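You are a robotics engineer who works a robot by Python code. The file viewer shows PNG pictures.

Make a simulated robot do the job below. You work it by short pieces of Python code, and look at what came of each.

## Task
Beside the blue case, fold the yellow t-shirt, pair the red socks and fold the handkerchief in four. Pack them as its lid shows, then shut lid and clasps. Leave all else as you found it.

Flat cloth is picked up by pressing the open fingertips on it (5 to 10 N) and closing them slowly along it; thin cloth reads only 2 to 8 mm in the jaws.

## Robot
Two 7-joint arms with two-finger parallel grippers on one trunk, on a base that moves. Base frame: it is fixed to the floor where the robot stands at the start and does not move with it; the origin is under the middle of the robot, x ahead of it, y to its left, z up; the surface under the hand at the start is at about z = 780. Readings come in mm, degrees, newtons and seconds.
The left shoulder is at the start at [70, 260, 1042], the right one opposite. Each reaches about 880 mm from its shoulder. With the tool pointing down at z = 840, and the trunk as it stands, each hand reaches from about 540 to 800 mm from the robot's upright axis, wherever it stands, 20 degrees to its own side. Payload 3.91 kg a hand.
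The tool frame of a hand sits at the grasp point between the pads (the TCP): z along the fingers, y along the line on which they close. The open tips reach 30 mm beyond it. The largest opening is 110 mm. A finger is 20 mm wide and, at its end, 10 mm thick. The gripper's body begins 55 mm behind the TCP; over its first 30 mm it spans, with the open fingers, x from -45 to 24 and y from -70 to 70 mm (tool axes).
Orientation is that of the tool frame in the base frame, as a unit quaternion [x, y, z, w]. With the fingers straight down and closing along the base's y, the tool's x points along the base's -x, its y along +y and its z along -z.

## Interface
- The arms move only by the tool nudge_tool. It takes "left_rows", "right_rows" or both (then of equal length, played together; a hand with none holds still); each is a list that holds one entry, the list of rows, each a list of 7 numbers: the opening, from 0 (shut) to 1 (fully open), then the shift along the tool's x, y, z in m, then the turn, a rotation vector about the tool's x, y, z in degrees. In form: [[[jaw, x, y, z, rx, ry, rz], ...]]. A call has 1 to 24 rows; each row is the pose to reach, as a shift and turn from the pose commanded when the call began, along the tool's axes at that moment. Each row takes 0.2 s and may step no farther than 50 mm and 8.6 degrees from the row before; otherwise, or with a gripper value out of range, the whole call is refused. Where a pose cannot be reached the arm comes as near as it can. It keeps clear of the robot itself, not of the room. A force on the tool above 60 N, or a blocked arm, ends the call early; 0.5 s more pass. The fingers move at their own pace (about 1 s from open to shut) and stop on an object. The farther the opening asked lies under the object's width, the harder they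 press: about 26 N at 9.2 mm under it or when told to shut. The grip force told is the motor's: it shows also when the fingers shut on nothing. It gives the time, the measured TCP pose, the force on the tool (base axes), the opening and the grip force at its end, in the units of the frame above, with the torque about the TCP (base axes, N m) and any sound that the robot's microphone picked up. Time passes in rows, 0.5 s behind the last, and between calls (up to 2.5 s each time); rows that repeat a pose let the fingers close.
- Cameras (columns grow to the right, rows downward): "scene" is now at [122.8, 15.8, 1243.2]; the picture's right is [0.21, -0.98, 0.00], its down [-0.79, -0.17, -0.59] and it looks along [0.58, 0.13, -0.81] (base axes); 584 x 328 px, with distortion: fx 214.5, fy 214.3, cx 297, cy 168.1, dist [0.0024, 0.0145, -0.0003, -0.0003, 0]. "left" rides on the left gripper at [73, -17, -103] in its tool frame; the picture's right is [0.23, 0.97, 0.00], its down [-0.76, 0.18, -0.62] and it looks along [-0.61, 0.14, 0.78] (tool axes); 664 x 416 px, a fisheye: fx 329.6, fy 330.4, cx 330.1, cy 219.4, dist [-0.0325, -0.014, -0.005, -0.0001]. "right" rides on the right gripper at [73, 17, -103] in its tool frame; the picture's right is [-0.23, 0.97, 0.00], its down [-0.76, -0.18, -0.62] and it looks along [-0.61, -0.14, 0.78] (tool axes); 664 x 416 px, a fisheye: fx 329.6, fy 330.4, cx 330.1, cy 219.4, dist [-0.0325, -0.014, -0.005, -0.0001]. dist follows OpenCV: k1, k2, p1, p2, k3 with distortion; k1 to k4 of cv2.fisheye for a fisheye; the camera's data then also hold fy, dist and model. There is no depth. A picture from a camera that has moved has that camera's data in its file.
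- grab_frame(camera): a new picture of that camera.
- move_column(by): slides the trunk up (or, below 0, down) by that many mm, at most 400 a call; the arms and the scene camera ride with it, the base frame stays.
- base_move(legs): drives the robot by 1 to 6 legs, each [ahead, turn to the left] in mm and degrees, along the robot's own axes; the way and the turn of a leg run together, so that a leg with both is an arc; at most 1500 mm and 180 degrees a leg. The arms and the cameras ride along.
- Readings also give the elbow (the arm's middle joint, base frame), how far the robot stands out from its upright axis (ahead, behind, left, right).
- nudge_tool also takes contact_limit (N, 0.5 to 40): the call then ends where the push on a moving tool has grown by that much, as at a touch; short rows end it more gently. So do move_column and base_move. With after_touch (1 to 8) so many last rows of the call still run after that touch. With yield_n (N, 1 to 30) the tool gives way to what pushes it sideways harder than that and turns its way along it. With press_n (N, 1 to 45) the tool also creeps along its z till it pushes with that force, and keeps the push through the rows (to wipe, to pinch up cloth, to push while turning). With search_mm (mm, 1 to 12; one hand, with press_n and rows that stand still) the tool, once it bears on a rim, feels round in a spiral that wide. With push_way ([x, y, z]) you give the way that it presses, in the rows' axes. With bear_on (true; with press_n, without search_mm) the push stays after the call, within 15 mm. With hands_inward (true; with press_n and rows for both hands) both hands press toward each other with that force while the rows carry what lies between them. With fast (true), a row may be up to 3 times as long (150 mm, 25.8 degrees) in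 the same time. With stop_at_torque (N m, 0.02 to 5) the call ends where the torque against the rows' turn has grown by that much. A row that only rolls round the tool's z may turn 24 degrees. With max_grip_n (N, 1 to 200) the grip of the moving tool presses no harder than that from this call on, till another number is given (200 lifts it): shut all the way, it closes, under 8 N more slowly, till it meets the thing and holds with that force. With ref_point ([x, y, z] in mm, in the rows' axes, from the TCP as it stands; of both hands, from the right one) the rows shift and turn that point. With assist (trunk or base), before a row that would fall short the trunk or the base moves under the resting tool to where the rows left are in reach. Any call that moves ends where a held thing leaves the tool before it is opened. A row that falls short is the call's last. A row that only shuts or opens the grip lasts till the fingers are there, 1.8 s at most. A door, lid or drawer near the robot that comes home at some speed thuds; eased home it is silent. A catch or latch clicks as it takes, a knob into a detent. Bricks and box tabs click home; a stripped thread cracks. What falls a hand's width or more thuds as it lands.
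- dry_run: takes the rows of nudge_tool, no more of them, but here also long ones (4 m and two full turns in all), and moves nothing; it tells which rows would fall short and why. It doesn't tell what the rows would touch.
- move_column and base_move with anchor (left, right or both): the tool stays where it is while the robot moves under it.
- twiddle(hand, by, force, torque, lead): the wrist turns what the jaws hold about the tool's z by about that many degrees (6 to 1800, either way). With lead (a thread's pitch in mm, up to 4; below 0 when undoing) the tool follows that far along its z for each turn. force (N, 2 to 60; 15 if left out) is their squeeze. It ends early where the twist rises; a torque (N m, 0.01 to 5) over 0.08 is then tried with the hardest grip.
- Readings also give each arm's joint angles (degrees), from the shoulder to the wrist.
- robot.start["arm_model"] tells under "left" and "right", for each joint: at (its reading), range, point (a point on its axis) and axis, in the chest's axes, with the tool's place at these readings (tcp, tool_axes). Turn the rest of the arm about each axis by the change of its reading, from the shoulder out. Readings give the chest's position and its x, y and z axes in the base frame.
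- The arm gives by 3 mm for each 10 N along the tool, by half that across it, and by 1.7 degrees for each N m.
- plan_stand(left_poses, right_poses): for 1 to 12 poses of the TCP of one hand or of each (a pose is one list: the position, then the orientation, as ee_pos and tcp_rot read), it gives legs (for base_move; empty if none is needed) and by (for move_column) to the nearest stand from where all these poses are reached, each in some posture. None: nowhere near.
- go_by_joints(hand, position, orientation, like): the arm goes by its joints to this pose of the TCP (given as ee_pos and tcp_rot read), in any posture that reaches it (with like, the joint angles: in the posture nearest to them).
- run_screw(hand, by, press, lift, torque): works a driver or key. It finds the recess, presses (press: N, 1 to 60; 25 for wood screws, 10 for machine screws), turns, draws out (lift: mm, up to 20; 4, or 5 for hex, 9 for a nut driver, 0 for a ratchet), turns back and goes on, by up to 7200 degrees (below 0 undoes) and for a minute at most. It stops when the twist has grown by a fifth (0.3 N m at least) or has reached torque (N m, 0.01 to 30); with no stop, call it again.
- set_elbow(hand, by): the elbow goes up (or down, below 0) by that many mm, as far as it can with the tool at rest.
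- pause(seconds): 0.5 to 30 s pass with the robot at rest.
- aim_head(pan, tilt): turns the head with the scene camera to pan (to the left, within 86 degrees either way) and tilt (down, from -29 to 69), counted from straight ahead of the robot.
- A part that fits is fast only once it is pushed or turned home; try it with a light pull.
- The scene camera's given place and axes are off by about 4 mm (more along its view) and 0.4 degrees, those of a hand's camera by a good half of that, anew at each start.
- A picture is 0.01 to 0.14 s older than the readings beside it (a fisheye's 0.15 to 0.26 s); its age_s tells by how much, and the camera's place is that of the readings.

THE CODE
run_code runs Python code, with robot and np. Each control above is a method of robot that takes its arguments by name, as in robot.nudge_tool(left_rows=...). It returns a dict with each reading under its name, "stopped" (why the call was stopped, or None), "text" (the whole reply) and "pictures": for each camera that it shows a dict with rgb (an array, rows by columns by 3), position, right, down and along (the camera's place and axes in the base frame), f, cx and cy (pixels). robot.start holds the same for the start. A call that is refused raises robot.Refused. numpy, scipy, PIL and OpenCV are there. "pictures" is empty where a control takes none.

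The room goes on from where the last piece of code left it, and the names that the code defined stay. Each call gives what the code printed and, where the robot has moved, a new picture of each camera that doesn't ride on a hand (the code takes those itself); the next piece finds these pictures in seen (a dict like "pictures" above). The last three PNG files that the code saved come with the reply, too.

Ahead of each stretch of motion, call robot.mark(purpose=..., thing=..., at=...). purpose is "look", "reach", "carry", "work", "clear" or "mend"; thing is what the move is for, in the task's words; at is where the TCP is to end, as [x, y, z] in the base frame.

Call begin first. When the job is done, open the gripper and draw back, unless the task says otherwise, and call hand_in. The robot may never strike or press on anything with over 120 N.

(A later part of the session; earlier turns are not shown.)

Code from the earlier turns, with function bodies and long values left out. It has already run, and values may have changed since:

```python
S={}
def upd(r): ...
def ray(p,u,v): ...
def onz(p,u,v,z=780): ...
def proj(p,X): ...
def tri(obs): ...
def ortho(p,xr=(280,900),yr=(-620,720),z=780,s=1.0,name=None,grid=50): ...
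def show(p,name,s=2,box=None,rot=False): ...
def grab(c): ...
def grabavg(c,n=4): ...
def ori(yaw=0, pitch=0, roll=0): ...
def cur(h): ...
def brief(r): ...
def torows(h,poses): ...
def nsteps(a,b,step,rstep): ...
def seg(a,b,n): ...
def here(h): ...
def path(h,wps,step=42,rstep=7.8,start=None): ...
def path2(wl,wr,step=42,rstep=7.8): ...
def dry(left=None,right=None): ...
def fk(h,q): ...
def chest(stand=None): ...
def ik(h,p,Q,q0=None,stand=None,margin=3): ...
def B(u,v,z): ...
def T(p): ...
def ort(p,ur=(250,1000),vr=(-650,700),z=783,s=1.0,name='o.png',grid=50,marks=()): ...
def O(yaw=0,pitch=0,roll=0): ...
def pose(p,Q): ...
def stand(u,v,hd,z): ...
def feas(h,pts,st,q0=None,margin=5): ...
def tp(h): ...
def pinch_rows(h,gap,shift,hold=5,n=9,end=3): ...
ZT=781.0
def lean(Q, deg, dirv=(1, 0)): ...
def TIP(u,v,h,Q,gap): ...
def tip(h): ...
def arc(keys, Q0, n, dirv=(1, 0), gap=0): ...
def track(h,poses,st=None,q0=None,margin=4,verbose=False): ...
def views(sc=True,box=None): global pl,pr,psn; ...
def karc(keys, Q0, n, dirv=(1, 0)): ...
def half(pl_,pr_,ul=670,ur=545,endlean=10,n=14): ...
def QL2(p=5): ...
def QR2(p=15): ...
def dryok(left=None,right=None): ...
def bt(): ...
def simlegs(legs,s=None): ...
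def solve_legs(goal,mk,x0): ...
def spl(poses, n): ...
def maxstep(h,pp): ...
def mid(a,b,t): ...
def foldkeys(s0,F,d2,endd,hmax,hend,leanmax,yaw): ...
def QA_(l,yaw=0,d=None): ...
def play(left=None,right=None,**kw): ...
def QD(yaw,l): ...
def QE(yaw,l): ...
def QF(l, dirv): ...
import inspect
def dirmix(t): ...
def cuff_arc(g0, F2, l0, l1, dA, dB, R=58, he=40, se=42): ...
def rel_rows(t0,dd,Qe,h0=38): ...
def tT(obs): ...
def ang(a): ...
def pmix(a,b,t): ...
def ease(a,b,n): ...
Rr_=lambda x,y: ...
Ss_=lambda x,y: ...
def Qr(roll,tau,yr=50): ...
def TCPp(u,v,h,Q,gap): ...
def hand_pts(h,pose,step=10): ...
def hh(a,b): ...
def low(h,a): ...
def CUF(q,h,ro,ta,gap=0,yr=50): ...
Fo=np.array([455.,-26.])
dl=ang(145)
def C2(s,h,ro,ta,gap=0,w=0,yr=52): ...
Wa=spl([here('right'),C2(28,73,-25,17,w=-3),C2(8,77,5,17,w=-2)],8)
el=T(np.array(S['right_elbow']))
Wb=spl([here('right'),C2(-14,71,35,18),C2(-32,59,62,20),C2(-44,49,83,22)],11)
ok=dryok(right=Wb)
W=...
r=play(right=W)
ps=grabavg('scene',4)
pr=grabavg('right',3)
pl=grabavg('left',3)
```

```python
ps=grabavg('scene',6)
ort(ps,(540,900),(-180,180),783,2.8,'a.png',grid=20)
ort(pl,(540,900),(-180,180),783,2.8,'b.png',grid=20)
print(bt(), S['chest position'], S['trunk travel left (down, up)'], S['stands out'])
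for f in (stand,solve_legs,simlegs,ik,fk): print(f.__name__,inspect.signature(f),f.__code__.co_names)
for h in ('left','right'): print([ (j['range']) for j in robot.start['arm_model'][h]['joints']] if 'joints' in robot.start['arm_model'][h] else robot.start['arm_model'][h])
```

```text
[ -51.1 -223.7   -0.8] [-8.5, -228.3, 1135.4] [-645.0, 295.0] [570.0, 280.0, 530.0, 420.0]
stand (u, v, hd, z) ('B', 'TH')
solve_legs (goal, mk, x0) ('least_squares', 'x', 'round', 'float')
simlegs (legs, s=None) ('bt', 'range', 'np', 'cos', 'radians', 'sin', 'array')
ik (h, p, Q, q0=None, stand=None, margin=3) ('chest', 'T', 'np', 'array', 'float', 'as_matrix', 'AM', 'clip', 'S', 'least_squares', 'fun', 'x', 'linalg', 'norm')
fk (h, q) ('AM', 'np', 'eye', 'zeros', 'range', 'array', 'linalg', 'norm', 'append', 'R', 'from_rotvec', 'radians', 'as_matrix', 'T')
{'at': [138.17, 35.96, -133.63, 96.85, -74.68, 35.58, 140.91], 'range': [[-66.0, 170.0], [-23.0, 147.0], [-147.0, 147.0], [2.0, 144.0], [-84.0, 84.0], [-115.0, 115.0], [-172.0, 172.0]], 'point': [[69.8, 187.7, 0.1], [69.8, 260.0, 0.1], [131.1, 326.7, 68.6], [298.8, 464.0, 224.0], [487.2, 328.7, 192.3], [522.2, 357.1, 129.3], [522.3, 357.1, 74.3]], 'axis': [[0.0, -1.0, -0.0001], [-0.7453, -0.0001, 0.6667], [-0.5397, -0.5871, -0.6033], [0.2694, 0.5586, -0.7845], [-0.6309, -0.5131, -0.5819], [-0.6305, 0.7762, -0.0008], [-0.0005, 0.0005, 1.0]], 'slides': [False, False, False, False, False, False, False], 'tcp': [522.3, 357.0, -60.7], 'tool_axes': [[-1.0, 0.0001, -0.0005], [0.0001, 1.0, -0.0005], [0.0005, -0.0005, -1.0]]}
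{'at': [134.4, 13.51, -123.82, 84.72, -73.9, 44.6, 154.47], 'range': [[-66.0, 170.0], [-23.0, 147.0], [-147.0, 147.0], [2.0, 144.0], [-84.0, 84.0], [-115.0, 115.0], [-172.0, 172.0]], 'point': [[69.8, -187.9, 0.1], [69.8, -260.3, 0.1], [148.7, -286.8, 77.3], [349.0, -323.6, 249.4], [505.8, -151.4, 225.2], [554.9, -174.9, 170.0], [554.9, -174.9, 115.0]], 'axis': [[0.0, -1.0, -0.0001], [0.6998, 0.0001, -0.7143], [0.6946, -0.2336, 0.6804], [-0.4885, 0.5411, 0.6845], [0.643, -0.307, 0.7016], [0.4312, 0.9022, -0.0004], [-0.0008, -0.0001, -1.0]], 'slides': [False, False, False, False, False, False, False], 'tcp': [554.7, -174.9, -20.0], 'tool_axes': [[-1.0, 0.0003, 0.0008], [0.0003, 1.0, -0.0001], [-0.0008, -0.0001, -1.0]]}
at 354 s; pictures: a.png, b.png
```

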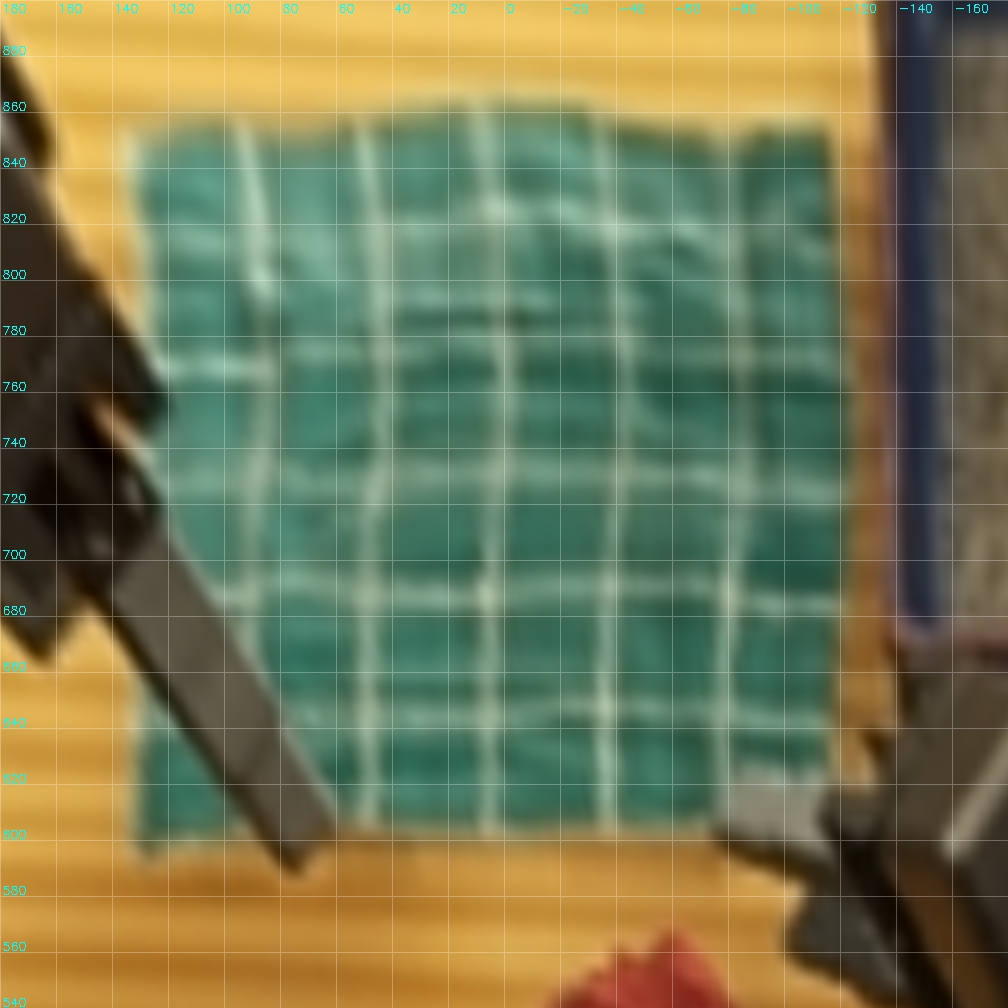

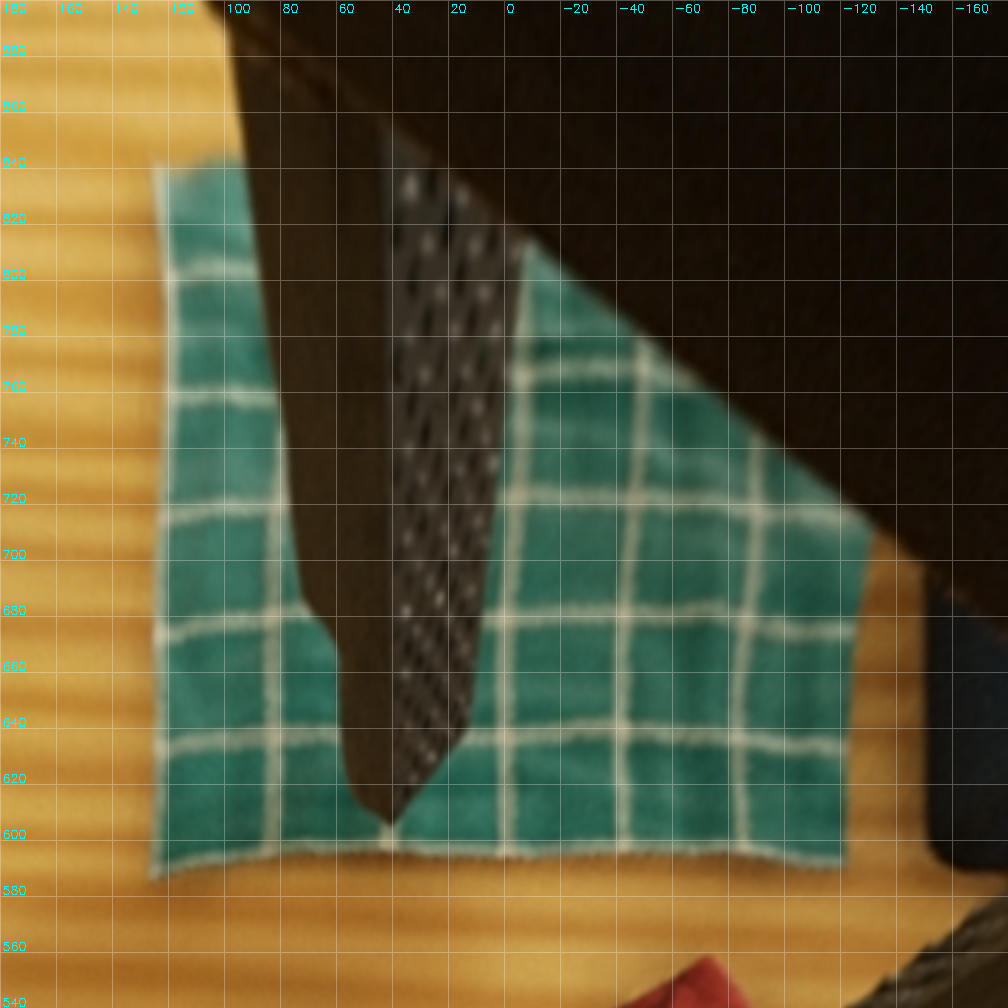

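```python
def f1poses(u,Q,sg,L=35,v0=0):
    # lift by the middle line, lay towards sg*v
    if sg>0: ks=[(0,2,0),(-10,70,0),(-30,135,0),(30,85,0.5),(80,35,0.85),(110,8,1),(150,8,1),(160,60,0.7)]
    else: ks=[(0,2,0),(60,70,0.2),(190,135,0.7),(130,85,0.85),(80,35,1),(50,8,1),(10,8,1),(0,60,0.7)]
    return [TIP(u,v0+v,h,lean(Q,L*l,(0,sg)),0) for v,h,l in ks]
seeds={'left':[np.array(x,float) for x in ([119,34,-117,109,-68,17,124],[105,31,-126,106,-58,5,-20],[100,60,-100,90,-40,20,60])],
       'right':[np.array(x,float) for x in ([110,20,-120,95,-60,30,150],[110,20,-120,95,-60,30,-20],[96,57,-107,119,-23,20,73])]}
def best(h,poses,st):
    bb=None
    for q0 in seeds[h]:
        e,q=track(h,poses,st,q0)
        if bb is None or max(e)<bb[0]: bb=(max(e),e,q)
        if bb[0]==0: break
    return bb
import time; t0_=time.time()
for sg in (1,-1):
  for vb in ((60,130,190) if sg>0 else (-20,50,110)):
    for ub in (150,190):
      st=stand(ub,vb,0,1134)
      out=[]
      for h,u in ((('left',815),('right',622)) if sg>0 else (('left',622),('right',815))):
        for y in (0,180):
            b=best(h,f1poses(u,O(y,0),sg),st); out.append(f'{h[0]}{u} y{y}:{b[0]}')
      print(sg,ub,vb,out)
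print(time.time()-t0_)
```

```text
1 150 60 ['l815 y0:68', 'l815 y180:67', 'r622 y0:153', 'r622 y180:148']
1 190 60 ['l815 y0:44', 'l815 y180:44', 'r622 y0:145', 'r622 y180:145']
1 150 130 ['l815 y0:117', 'l815 y180:117', 'r622 y0:99', 'r622 y180:94']
1 190 130 ['l815 y0:95', 'l815 y180:95', 'r622 y0:90', 'r622 y180:90']
1 150 190 ['l815 y0:163', 'l815 y180:163', 'r622 y0:58', 'r622 y180:49']
1 190 190 ['l815 y0:142', 'l815 y180:142', 'r622 y0:45', 'r622 y180:45']
-1 150 -20 ['l622 y0:64', 'l622 y180:56', 'r815 y0:62', 'r815 y180:59']
-1 190 -20 ['l622 y0:53', 'l622 y180:53', 'r815 y0:36', 'r815 y180:34']
-1 150 50 ['l622 y0:114', 'l622 y180:109', 'r815 y0:12', 'r815 y180:4']
-1 190 50 ['l622 y0:106', 'l622 y180:105', 'r815 y0:0', 'r815 y180:0']
-1 150 110 ['l622 y0:161', 'l622 y180:156', 'r815 y0:0', 'r815 y180:0']
-1 190 110 ['l622 y0:153', 'l622 y180:153', 'r815 y0:0', 'r815 y180:0']
25.807173252105713
at 354 s; pictures: none, as the robot has not moved
```

```python
def pair(c,h,psi,half,out=0,L=0,gap=0,hr=None):
    # two hands on a line through c; psi=0: side by side, closing along u; L leans both towards the robot (direction 180+psi)
    c=np.array(c,float); s=ang(90+psi); d=ang(180+psi)
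    a=c+half*s; b=c-half*s
    return (TIP(a[0],a[1],h,lean(O(-90+psi,out),L,tuple(d)),gap), TIP(b[0],b[1],h if hr is None else hr,lean(O(90+psi,out),L,tuple(d)),gap))
def plan_h(psi1,c1):
    d=ang(180+psi1); c1=np.array(c1,float)
    P=[pair((719,0),40,0,97),pair((719,0),2,0,97),pair((730,0),70,psi1*0.3,97),pair(c1-65*d,135,psi1,97,0,10),pair(c1,80,psi1,97,0,25),pair(c1+55*d,10,psi1,97,0,35),pair(c1+100*d,10,psi1,97,0,35),pair(c1+60*d,90,psi1*0.3,90,5,15)]
    P2=[pair(c1,70,(90+psi1)*0.6,60,12),pair(c1,2,90+psi1,38,12),pair(c1+[30,0],135,(90+psi1)*0.3,38,12),pair(c1+[50,0],125,0,38,12,10),pair(c1+[-70,0],10,0,38,12,35),pair(c1+[-115,0],10,0,38,12,35)]
    return P+P2
print([round(hh(a,b)) for a,b in plan_h(-35,(720,70))])
for psi1 in (-25,-40):
  for ub,vb in ((150,0),(150,50),(190,0),(190,50),(190,90)):
      st=stand(ub,vb,0,1134)
      P=plan_h(psi1,(720,70))
      print(psi1,ub,vb,best('left',[p[0] for p in P],st)[1],best('right',[p[1] for p in P],st)[1])
```

```text
[104, 104, 104, 104, 104, 104, 104, 105, 67, 23, 23, 23, 23, 23]
-25 150 0 [0, 0, 0, 0, 0, 0, 0, 0, 0, 0, 0, 0, 0, 0] [0, 0, 0, 0, 0, 22, 51, 0, 0, 20, 0, 0, 0, 0]
-25 150 50 [0, 0, 0, 0, 0, 0, 0, 0, 0, 0, 0, 0, 0, 0] [0, 0, 0, 0, 0, 0, 26, 0, 0, 0, 0, 0, 0, 0]
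-25 190 0 [0, 0, 0, 0, 0, 0, 0, 0, 0, 0, 0, 0, 0, 10] [0, 0, 0, 0, 0, 40, 70, 0, 0, 0, 0, 0, 0, 0]
-25 190 50 [0, 0, 0, 0, 0, 0, 0, 0, 0, 0, 0, 0, 0, 0] [0, 0, 0, 0, 0, 17, 47, 0, 0, 0, 0, 0, 0, 0]
-25 190 90 [0, 0, 0, 0, 0, 0, 0, 0, 0, 0, 0, 0, 0, 0] [0, 0, 0, 0, 0, 0, 32, 0, 0, 0, 0, 0, 0, 0]
-40 150 0 [0, 0, 0, 0, 0, 0, 0, 0, 0, 0, 0, 0, 0, 0] [0, 0, 0, 0, 0, 64, 94, 0, 0, 0, 0, 0, 0, 0]
-40 150 50 [0, 0, 0, 0, 0, 0, 0, 0, 0, 0, 0, 0, 0, 0] [0, 0, 0, 0, 0, 33, 63, 0, 0, 0, 0, 0, 0, 0]
-40 190 0 [0, 0, 0, 0, 0, 0, 0, 0, 0, 0, 0, 0, 0, 10] [0, 0, 0, 0, 0, 78, 109, 0, 0, 0, 0, 0, 0, 0]
-40 190 50 [0, 0, 0, 0, 0, 0, 0, 0, 0, 0, 0, 0, 0, 0] [0, 0, 0, 0, 0, 48, 79, 0, 0, 0, 0, 0, 0, 0]
-40 190 90 [0, 0, 0, 0, 0, 0, 0, 0, 0, 0, 0, 0, 0, 0] [0, 0, 0, 0, 0, 30, 61, 0, 0, 0, 0, 0, 0, 0]
at 354 s; pictures: none, as the robot has not moved
```

```python
for psi1,c1 in ((-15,(725,30)),(-20,(725,30))):
  for ub,vb in ((150,50),(170,50),(170,80)):
      st=stand(ub,vb,0,1134)
      P=plan_h(psi1,c1)
      print(psi1,ub,vb,best('left',[p[0] for p in P],st)[1],best('right',[p[1] for p in P],st)[1])
print(solve_legs((165,55,0),lambda x:[[0,x[0]],[x[1],0],[0,x[2]]],[50,350,-50]))
print(solve_legs((165,55,0),lambda x:[[x[0],x[1]],[x[2],-x[1]+0.8]],[200,100,200]))
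print(solve_legs((165,55,0),lambda x:[[-80,x[0]],[x[1],0],[100,x[2]]],[50,350,-50]))
print(S['stands out'],T(np.array(S['left_elbow'])),T(np.array(S['right_elbow'])))
```

```text
-15 150 50 [0, 0, 0, 0, 0, 0, 0, 0, 0, 0, 0, 0, 0, 0] [0, 0, 0, 0, 0, 0, 0, 0, 0, 0, 0, 0, 0, 0]
-15 170 50 [0, 0, 0, 0, 0, 0, 0, 0, 0, 0, 0, 0, 0, 0] [0, 0, 0, 0, 0, 0, 0, 0, 0, 0, 0, 0, 0, 0]
-15 170 80 [0, 0, 0, 0, 0, 0, 0, 0, 0, 0, 0, 0, 0, 0] [0, 0, 0, 0, 0, 0, 0, 0, 0, 0, 0, 0, 0, 0]
-20 150 50 [0, 0, 0, 0, 0, 0, 0, 0, 0, 0, 0, 0, 0, 0] [0, 0, 0, 0, 0, 0, 0, 0, 0, 0, 0, 0, 0, 0]
-20 170 50 [0, 0, 0, 0, 0, 0, 0, 0, 0, 0, 0, 0, 0, 0] [0, 0, 0, 0, 0, 0, 7, 0, 0, 0, 0, 0, 0, 0]
-20 170 80 [0, 0, 0, 0, 0, 0, 0, 0, 0, 0, 0, 0, 0, 0] [0, 0, 0, 0, 0, 0, 4, 0, 0, 0, 0, 0, 0, 0]
[[0.0, 53.0], [352.7, 0.0], [0.0, -52.2]]
[[203.6, 105.6], [204.0, -104.8]]
[[-80.0, 54.3], [335.1, 0.0], [100.0, -53.5]]
[570.0, 280.0, 530.0, 420.0] [ 321.2  220.6 1286. ] [ 337.9 -588.6  960. ]
at 354 s; pictures: none, as the robot has not moved
```

```python
b0=bt()[:2]; goal=np.array([160.,55.])
cc=np.array([719.,0.])-goal+b0
a,b=pair(cc,165,0,97,gap=32)
n=18
Wl=ease(here('left'),a,n)
hr=here('right'); m=pmix(hr,b,0.35); m=(m[0]+np.array([-15,-15,45]),m[1],m[2])
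Wr=spl([hr,m,pmix(m,b,0.5),b],n)
print([round(hh(x,y)) for x,y in zip(Wl,Wr)],[round(low('right',y)) for y in Wr]); ok=dryok(left=Wl,right=Wr); print(ok)
legs=solve_legs((160,55,0),lambda x:[[70,x[0]],[x[1],0],[70,x[2]]],[50,250,-50]); print(legs)
```

```text
[101, 104, 108, 112, 111, 109, 106, 100, 93, 88, 84, 80, 79, 79, 82, 87, 94, 104] [77, 98, 117, 128, 137, 141, 143, 144, 146, 147, 148, 150, 152, 155, 157, 160, 162, 165]
(True, '')
[[70.0, 65.4], [230.5, 0.0], [70.0, -64.6]]
at 354 s; pictures: scene
```

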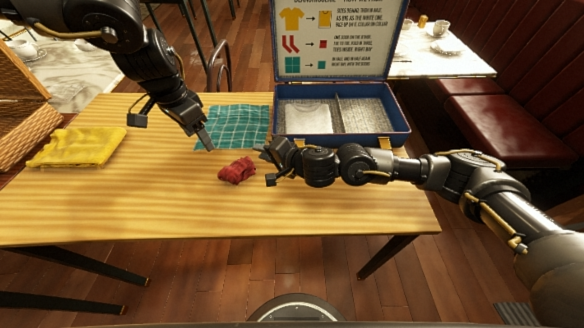

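```python
robot.mark(purpose='reach',thing="handkerchief",at=[float(x) for x in B(719,97,ZT+195)])
r=play(left=Wl,right=Wr)
legs=solve_legs((160,55,0),lambda x:[[45,x[0]],[x[1],0],[45,x[2]]],[50,250,-50]); print(legs)
r=robot.base_move(legs=legs); upd(r); brief(r); print(bt(),tip('left'),tip('right'),S['chest position'])
views()
```

```text
t=358.3 stopped=None
 left p=[533.4, -92.3, 976.5] q=[0.64, 0.768, -0.001, 0.0] F=[0.1, -0.4, -0.3] gap=33.1 grip=0.0 J=[118.5, 1.2, -119.5, 83.6, -64.3, 31.5, 83.4]
 right p=[565.9, -281.9, 976.7] q=[0.767, -0.641, 0.0, 0.0] F=[-0.2, -0.4, 0.1] gap=30.1 grip=0.1 J=[117.3, 14.5, -116.9, 90.8, -70.1, 26.1, 73.5]
  >left joints allow a turn about the tool's z of: [270.0, -90.0]
  >right joints allow a turn about the tool's z of: [100.0, -260.0]
[[45.0, 60.7], [272.7, 0.0], [45.0, -59.9]]
t=365.7 stopped=None
 left p=[678.9, 248.8, 976.0] q=[0.623, 0.783, -0.001, 0.0] F=[-0.2, -0.2, -0.2] gap=33.1 grip=0.2 J=[118.4, 1.2, -119.3, 83.7, -64.5, 31.3, 83.4]
 right p=[720.7, 61.1, 976.6] q=[0.782, -0.623, 0.0, 0.0] F=[0.0, -0.2, -0.1] gap=30.1 grip=0.1 J=[117.2, 14.5, -116.7, 90.8, -70.2, 26.0, 73.5]
[161.8  60.6   1.8] [711.7 127.1 165. ] [720.4 -65.  165.6] [144.4, 86.7, 1134.9]
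at 366 s; pictures: scene, left.png, right.png, scene.png
```

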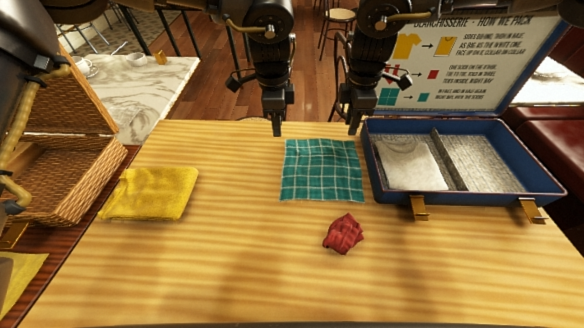

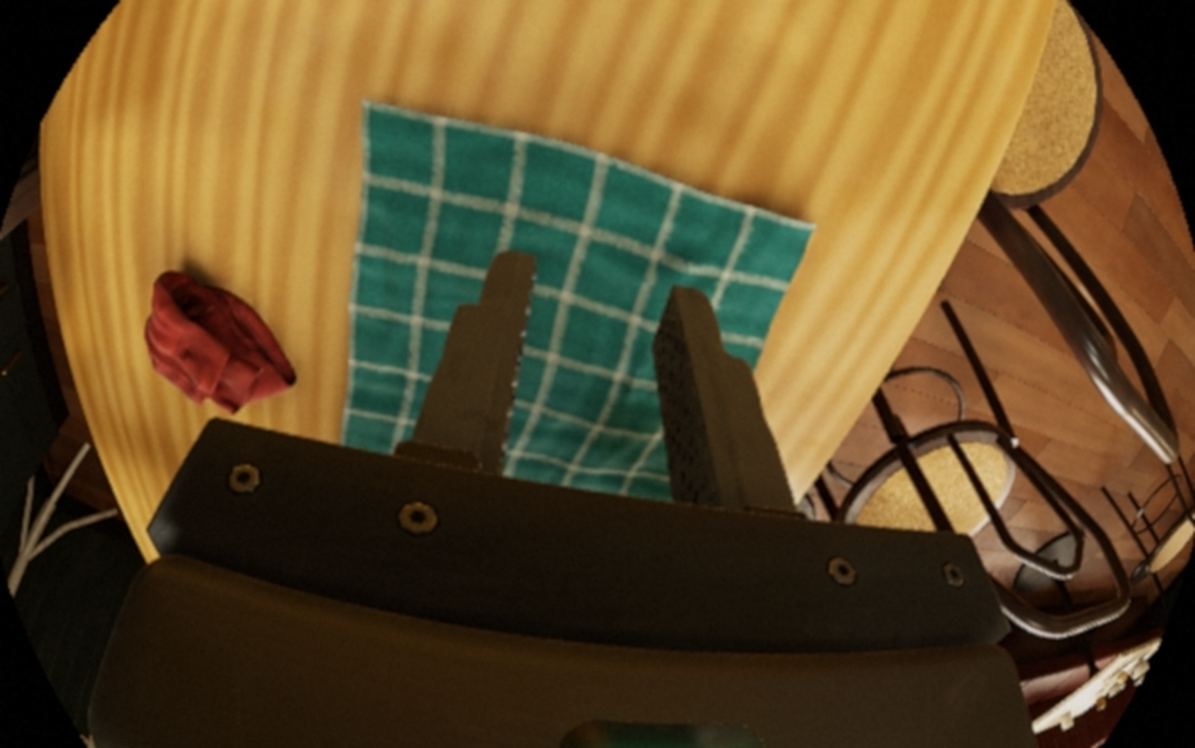

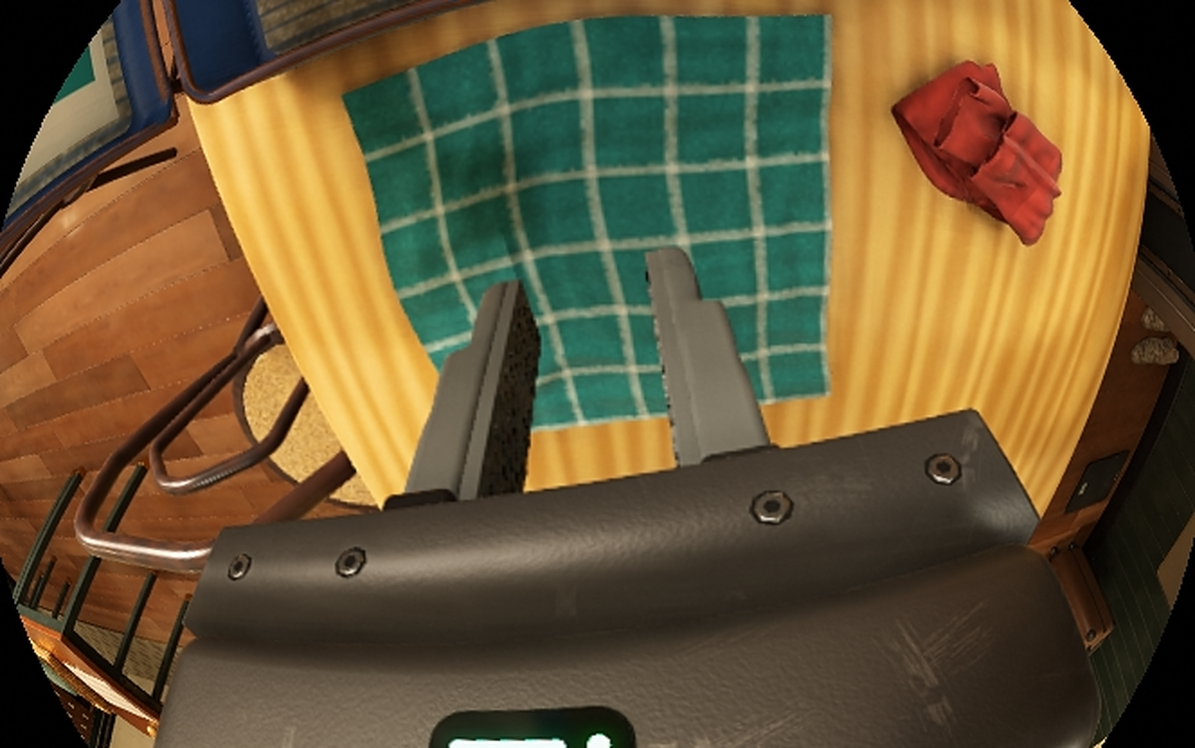

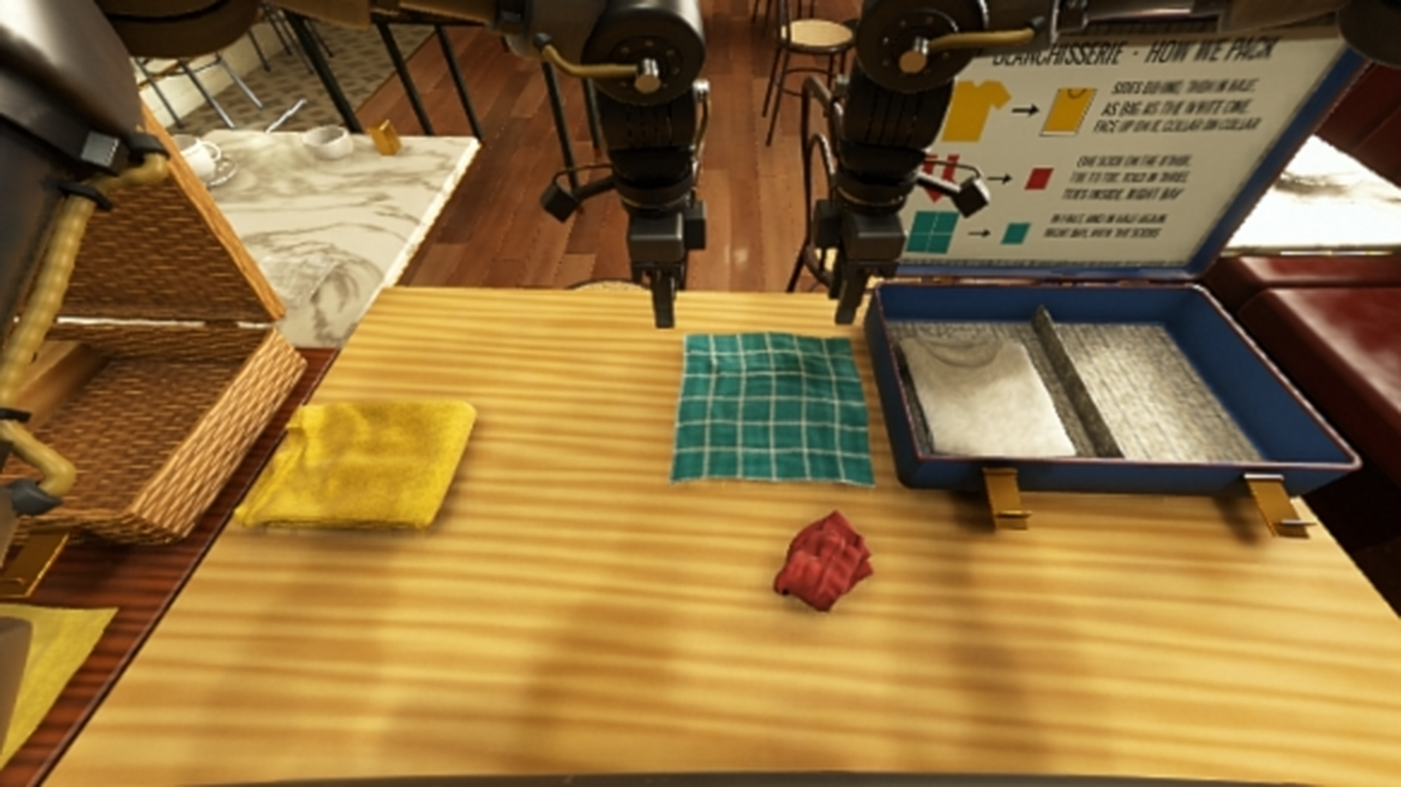

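```python
ort(pl,(560,880),(-160,160),783,3,'a.png',grid=20)
ort(pr,(560,880),(-160,160),783,3,'b.png',grid=20)
```

```text
at 366 s; pictures: a.png, b.png
```

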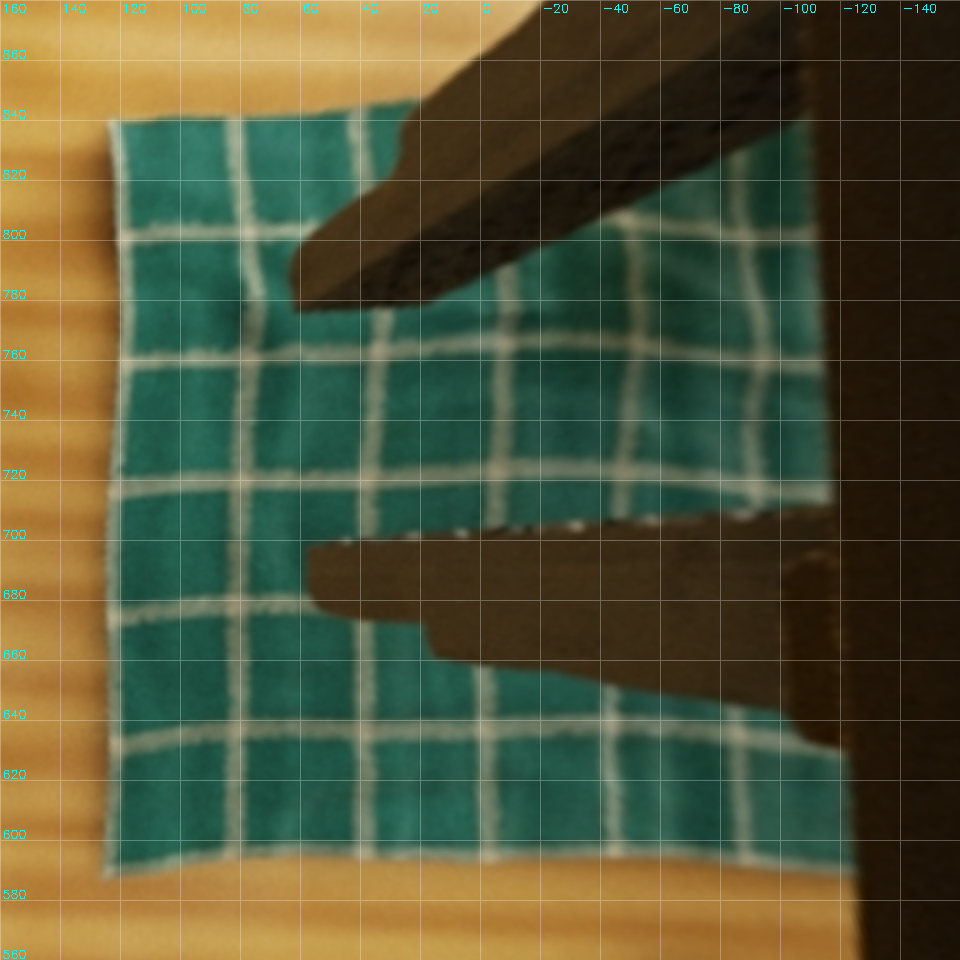

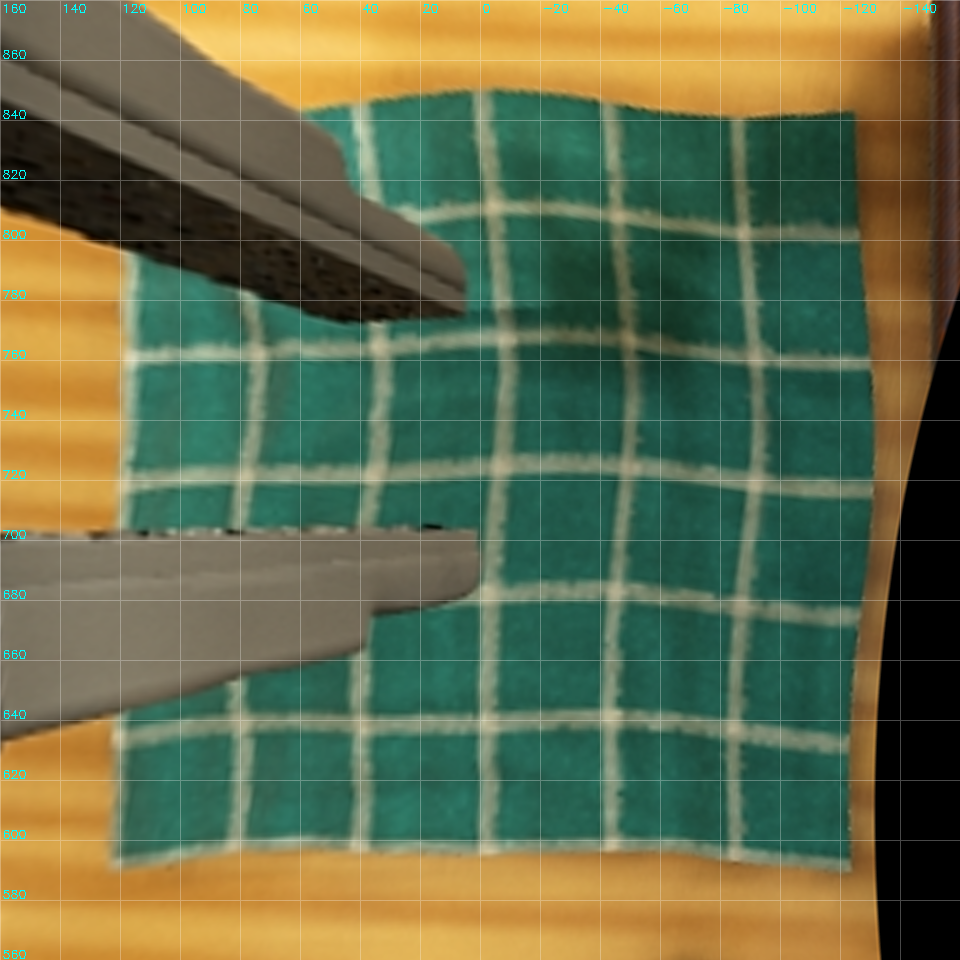

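```python
a=TIP(719,98,9,O(-90,0),30); b=TIP(717,-106,9,O(90,0),30)
Wl=ease(here('left'),a,7); Wr=ease(here('right'),b,7)
print(dryok(left=Wl,right=Wr))
robot.mark(purpose='reach',thing="handkerchief: middle line",at=[float(x) for x in a[0]])
r=play(left=Wl,right=Wr)
r=play(left=pinch_rows('left',30,(0,0),hold=6,n=7),right=pinch_rows('right',30,(0,0),hold=6,n=7),press_n=7)
print(tip('left'),tip('right'))
views()
```

```text
(True, '')
t=367.6 stopped=None
 left p=[691.5, 221.4, 820.0] q=[0.642, 0.767, -0.001, -0.002] F=[0.0, -0.2, -0.5] gap=30.1 grip=0.0 J=[101.6, -5.4, -125.7, 75.1, -56.8, 20.3, 81.0]
 right p=[724.6, 19.8, 819.3] q=[0.767, -0.642, -0.001, 0.002] F=[-0.2, -0.5, -0.1] gap=30.1 grip=0.1 J=[101.3, 18.8, -122.2, 91.6, -61.4, 10.2, 73.9]
  >left joints allow a turn about the tool's z of: [260.0, -100.0]
  >right joints allow a turn about the tool's z of: [100.0, -250.0]
t=373.5 stopped=None
 left p=[690.4, 220.5, 811.3] q=[0.641, 0.767, 0.001, 0.001] F=[-1.1, -0.7, 6.4] gap=1.9 grip=22.0 J=[100.4, -5.5, -125.8, 74.6, -56.6, 19.1, 81.0]
 right p=[723.4, 20.7, 811.3] q=[0.767, -0.642, 0.0, -0.001] F=[-1.7, 0.8, 6.5] gap=1.9 grip=16.7 J=[100.2, 18.9, -122.1, 91.2, -60.9, 9.1, 73.6]
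  >left joints allow a turn about the tool's z of: [260.0, -100.0]
  >right joints allow a turn about the tool's z of: [100.0, -250.0]
[718.3  97.3   0.3] [ 716.1 -105.2    0.3]
at 374 s; pictures: scene, left.png, right.png, scene.png
```

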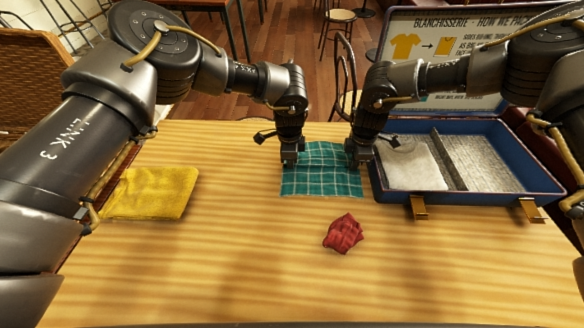

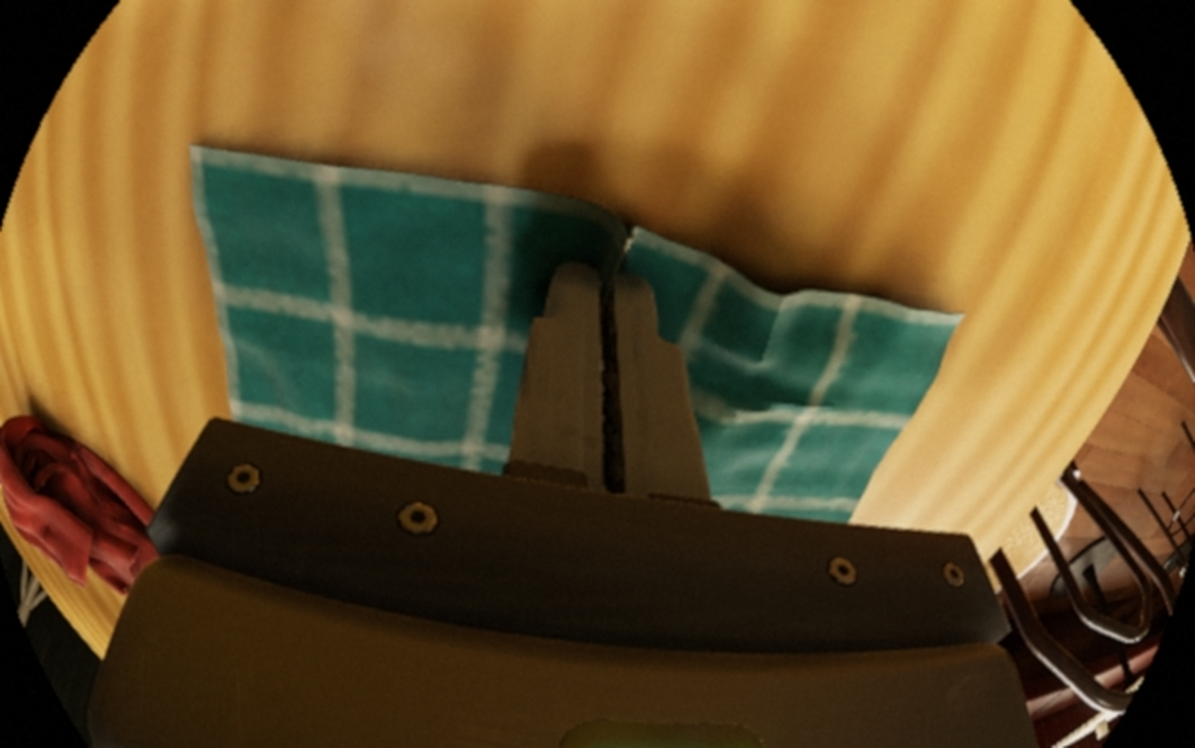

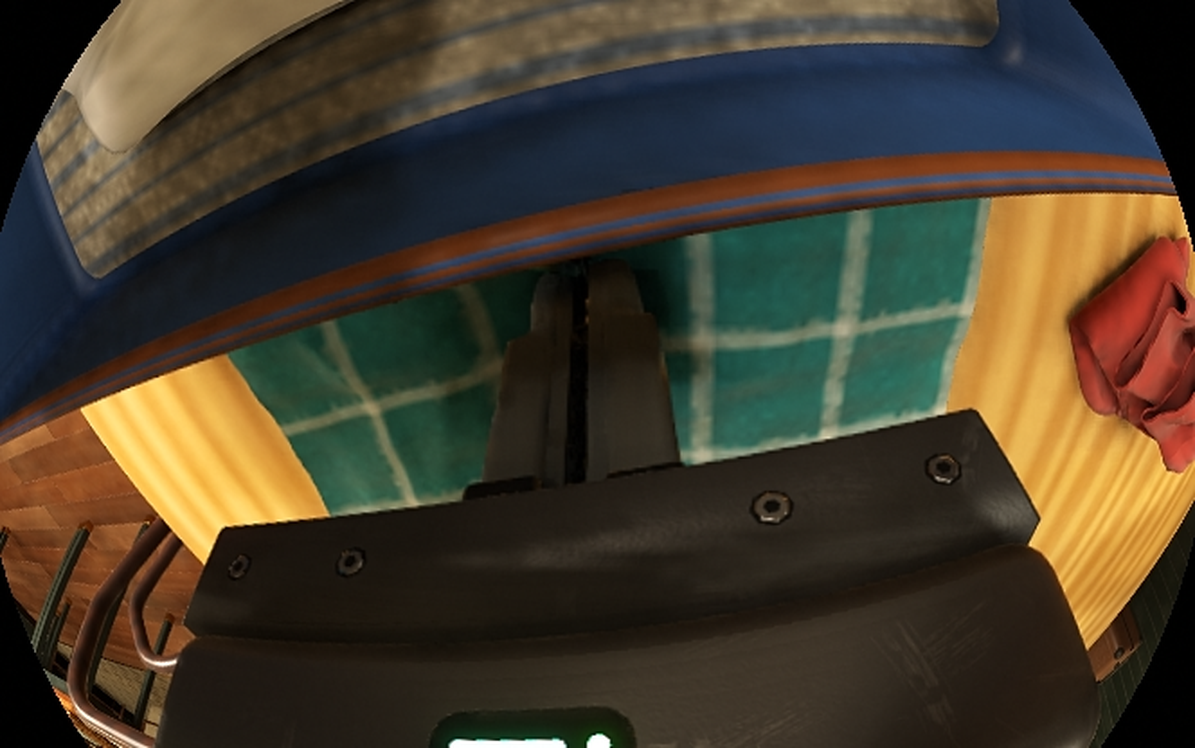

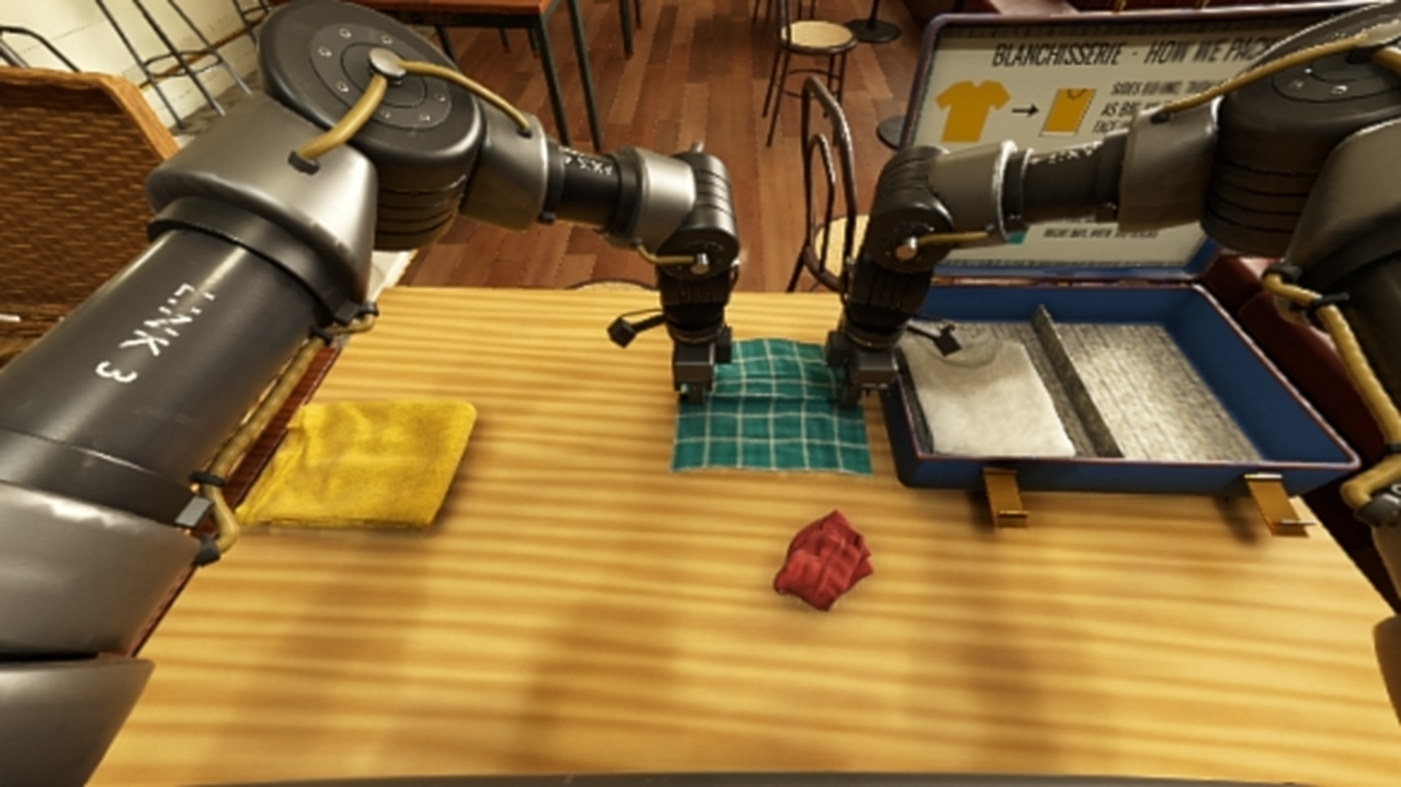

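```python
psi1=-15; c1=np.array([725.,32.]); d=ang(180+psi1); HF=101.3
P=[(here('left'),here('right')),pair((720,-3),45,-2,HF),pair((745,3),105,-8,HF,0,4),pair(c1-72*d,138,psi1,HF,0,10)]
Wl=spl([p[0] for p in P],10); Wr=spl([p[1] for p in P],10)
print(dryok(left=Wl,right=Wr))
robot.mark(purpose='work',thing="handkerchief: lift it by the middle line",at=[float(x) for x in Wl[-1][0]])
r=play(left=Wl,right=Wr)
views()
```

```text
(True, '')
t=376.1 stopped=None
 left p=[785.0, 252.7, 944.8] q=[0.735, 0.673, 0.056, 0.063] F=[-0.5, -1.1, -0.3] gap=1.9 grip=22.7 J=[111.4, -6.3, -128.0, 60.1, -57.1, 30.3, 55.1]
 right p=[767.5, 50.2, 944.8] q=[-0.673, 0.735, -0.063, 0.059] F=[-0.5, 0.7, 0.0] gap=1.8 grip=17.2 J=[112.5, 15.4, -116.5, 88.2, -70.1, 12.3, 88.6]
  >left joints allow a turn about the tool's z of: [240.0, -130.0]
  >right joints allow a turn about the tool's z of: [80.0, -270.0]
at 377 s; pictures: scene, left.png, right.png, scene.png
```

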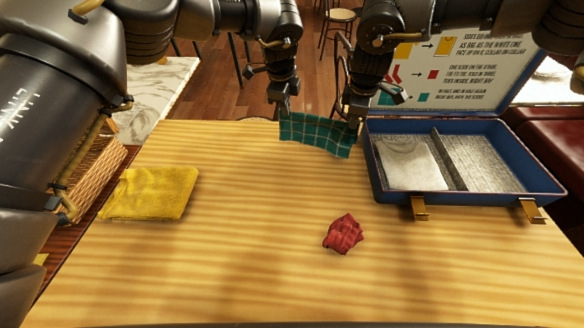

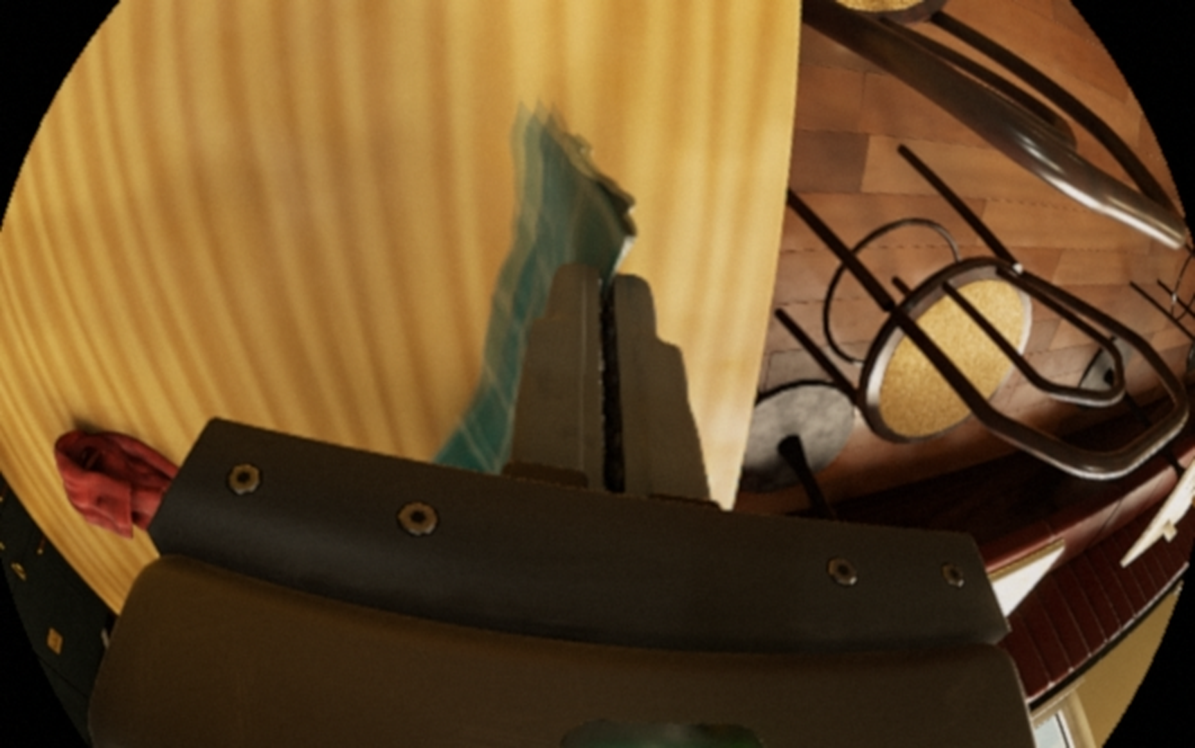

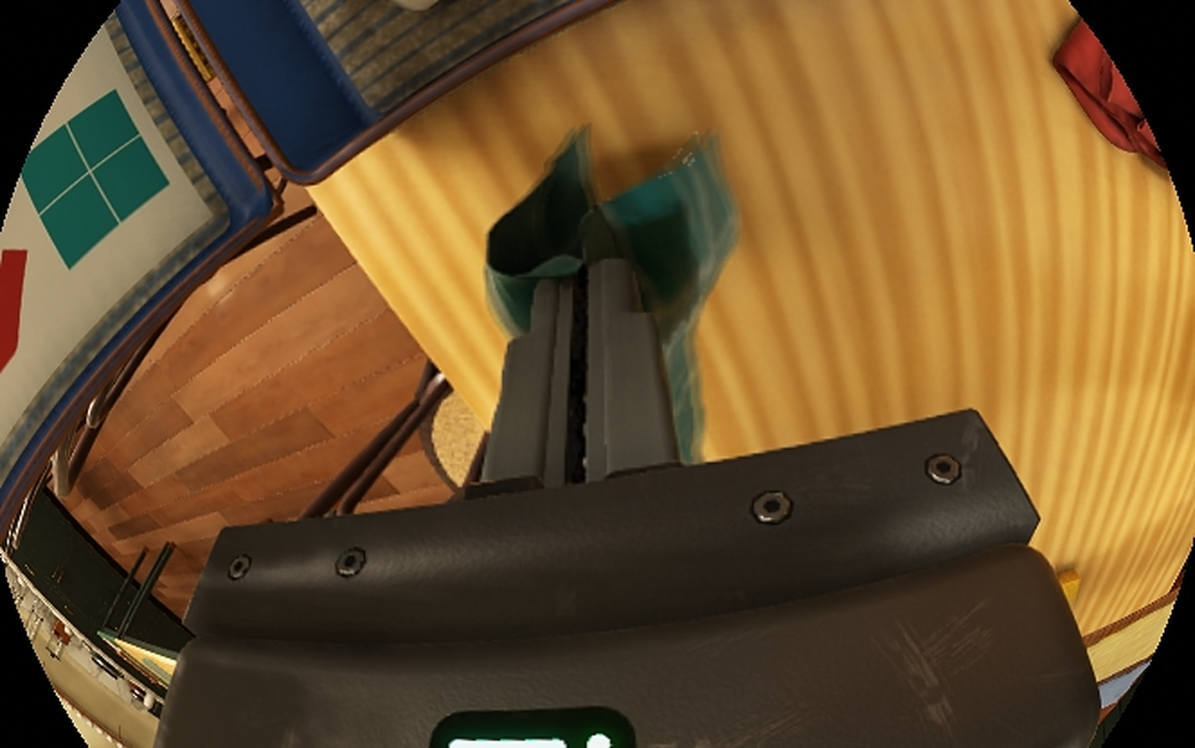

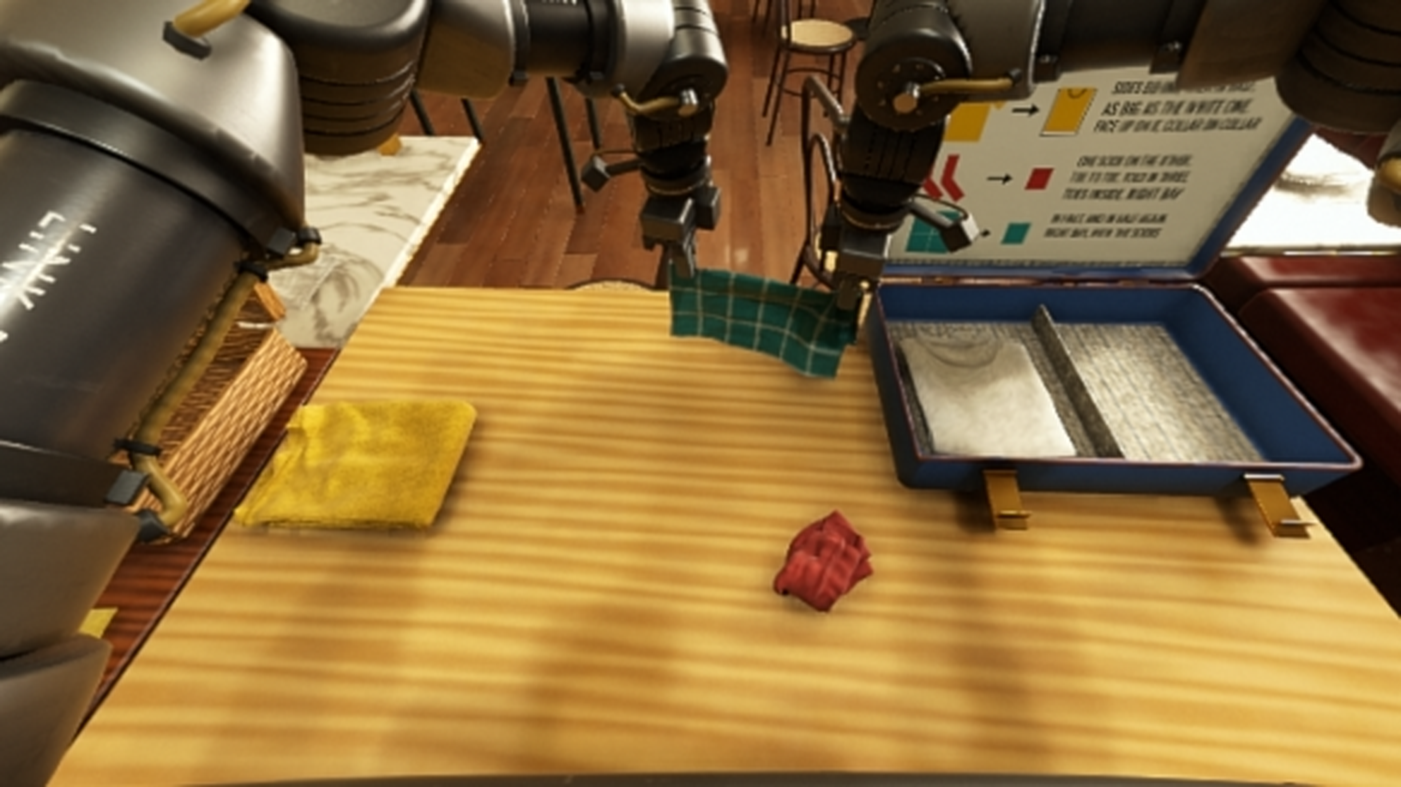

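```python
pl=grab('left');pr=grab('right');ps=grabavg('scene',4)
show(pl,'a.png',4,(220,20,420,280),0); show(pr,'b.png',4,(230,20,450,280),0); show(ps,'c.png',9,(260,95,375,170))
```

```text
at 378 s; pictures: a.png, b.png, c.png
```

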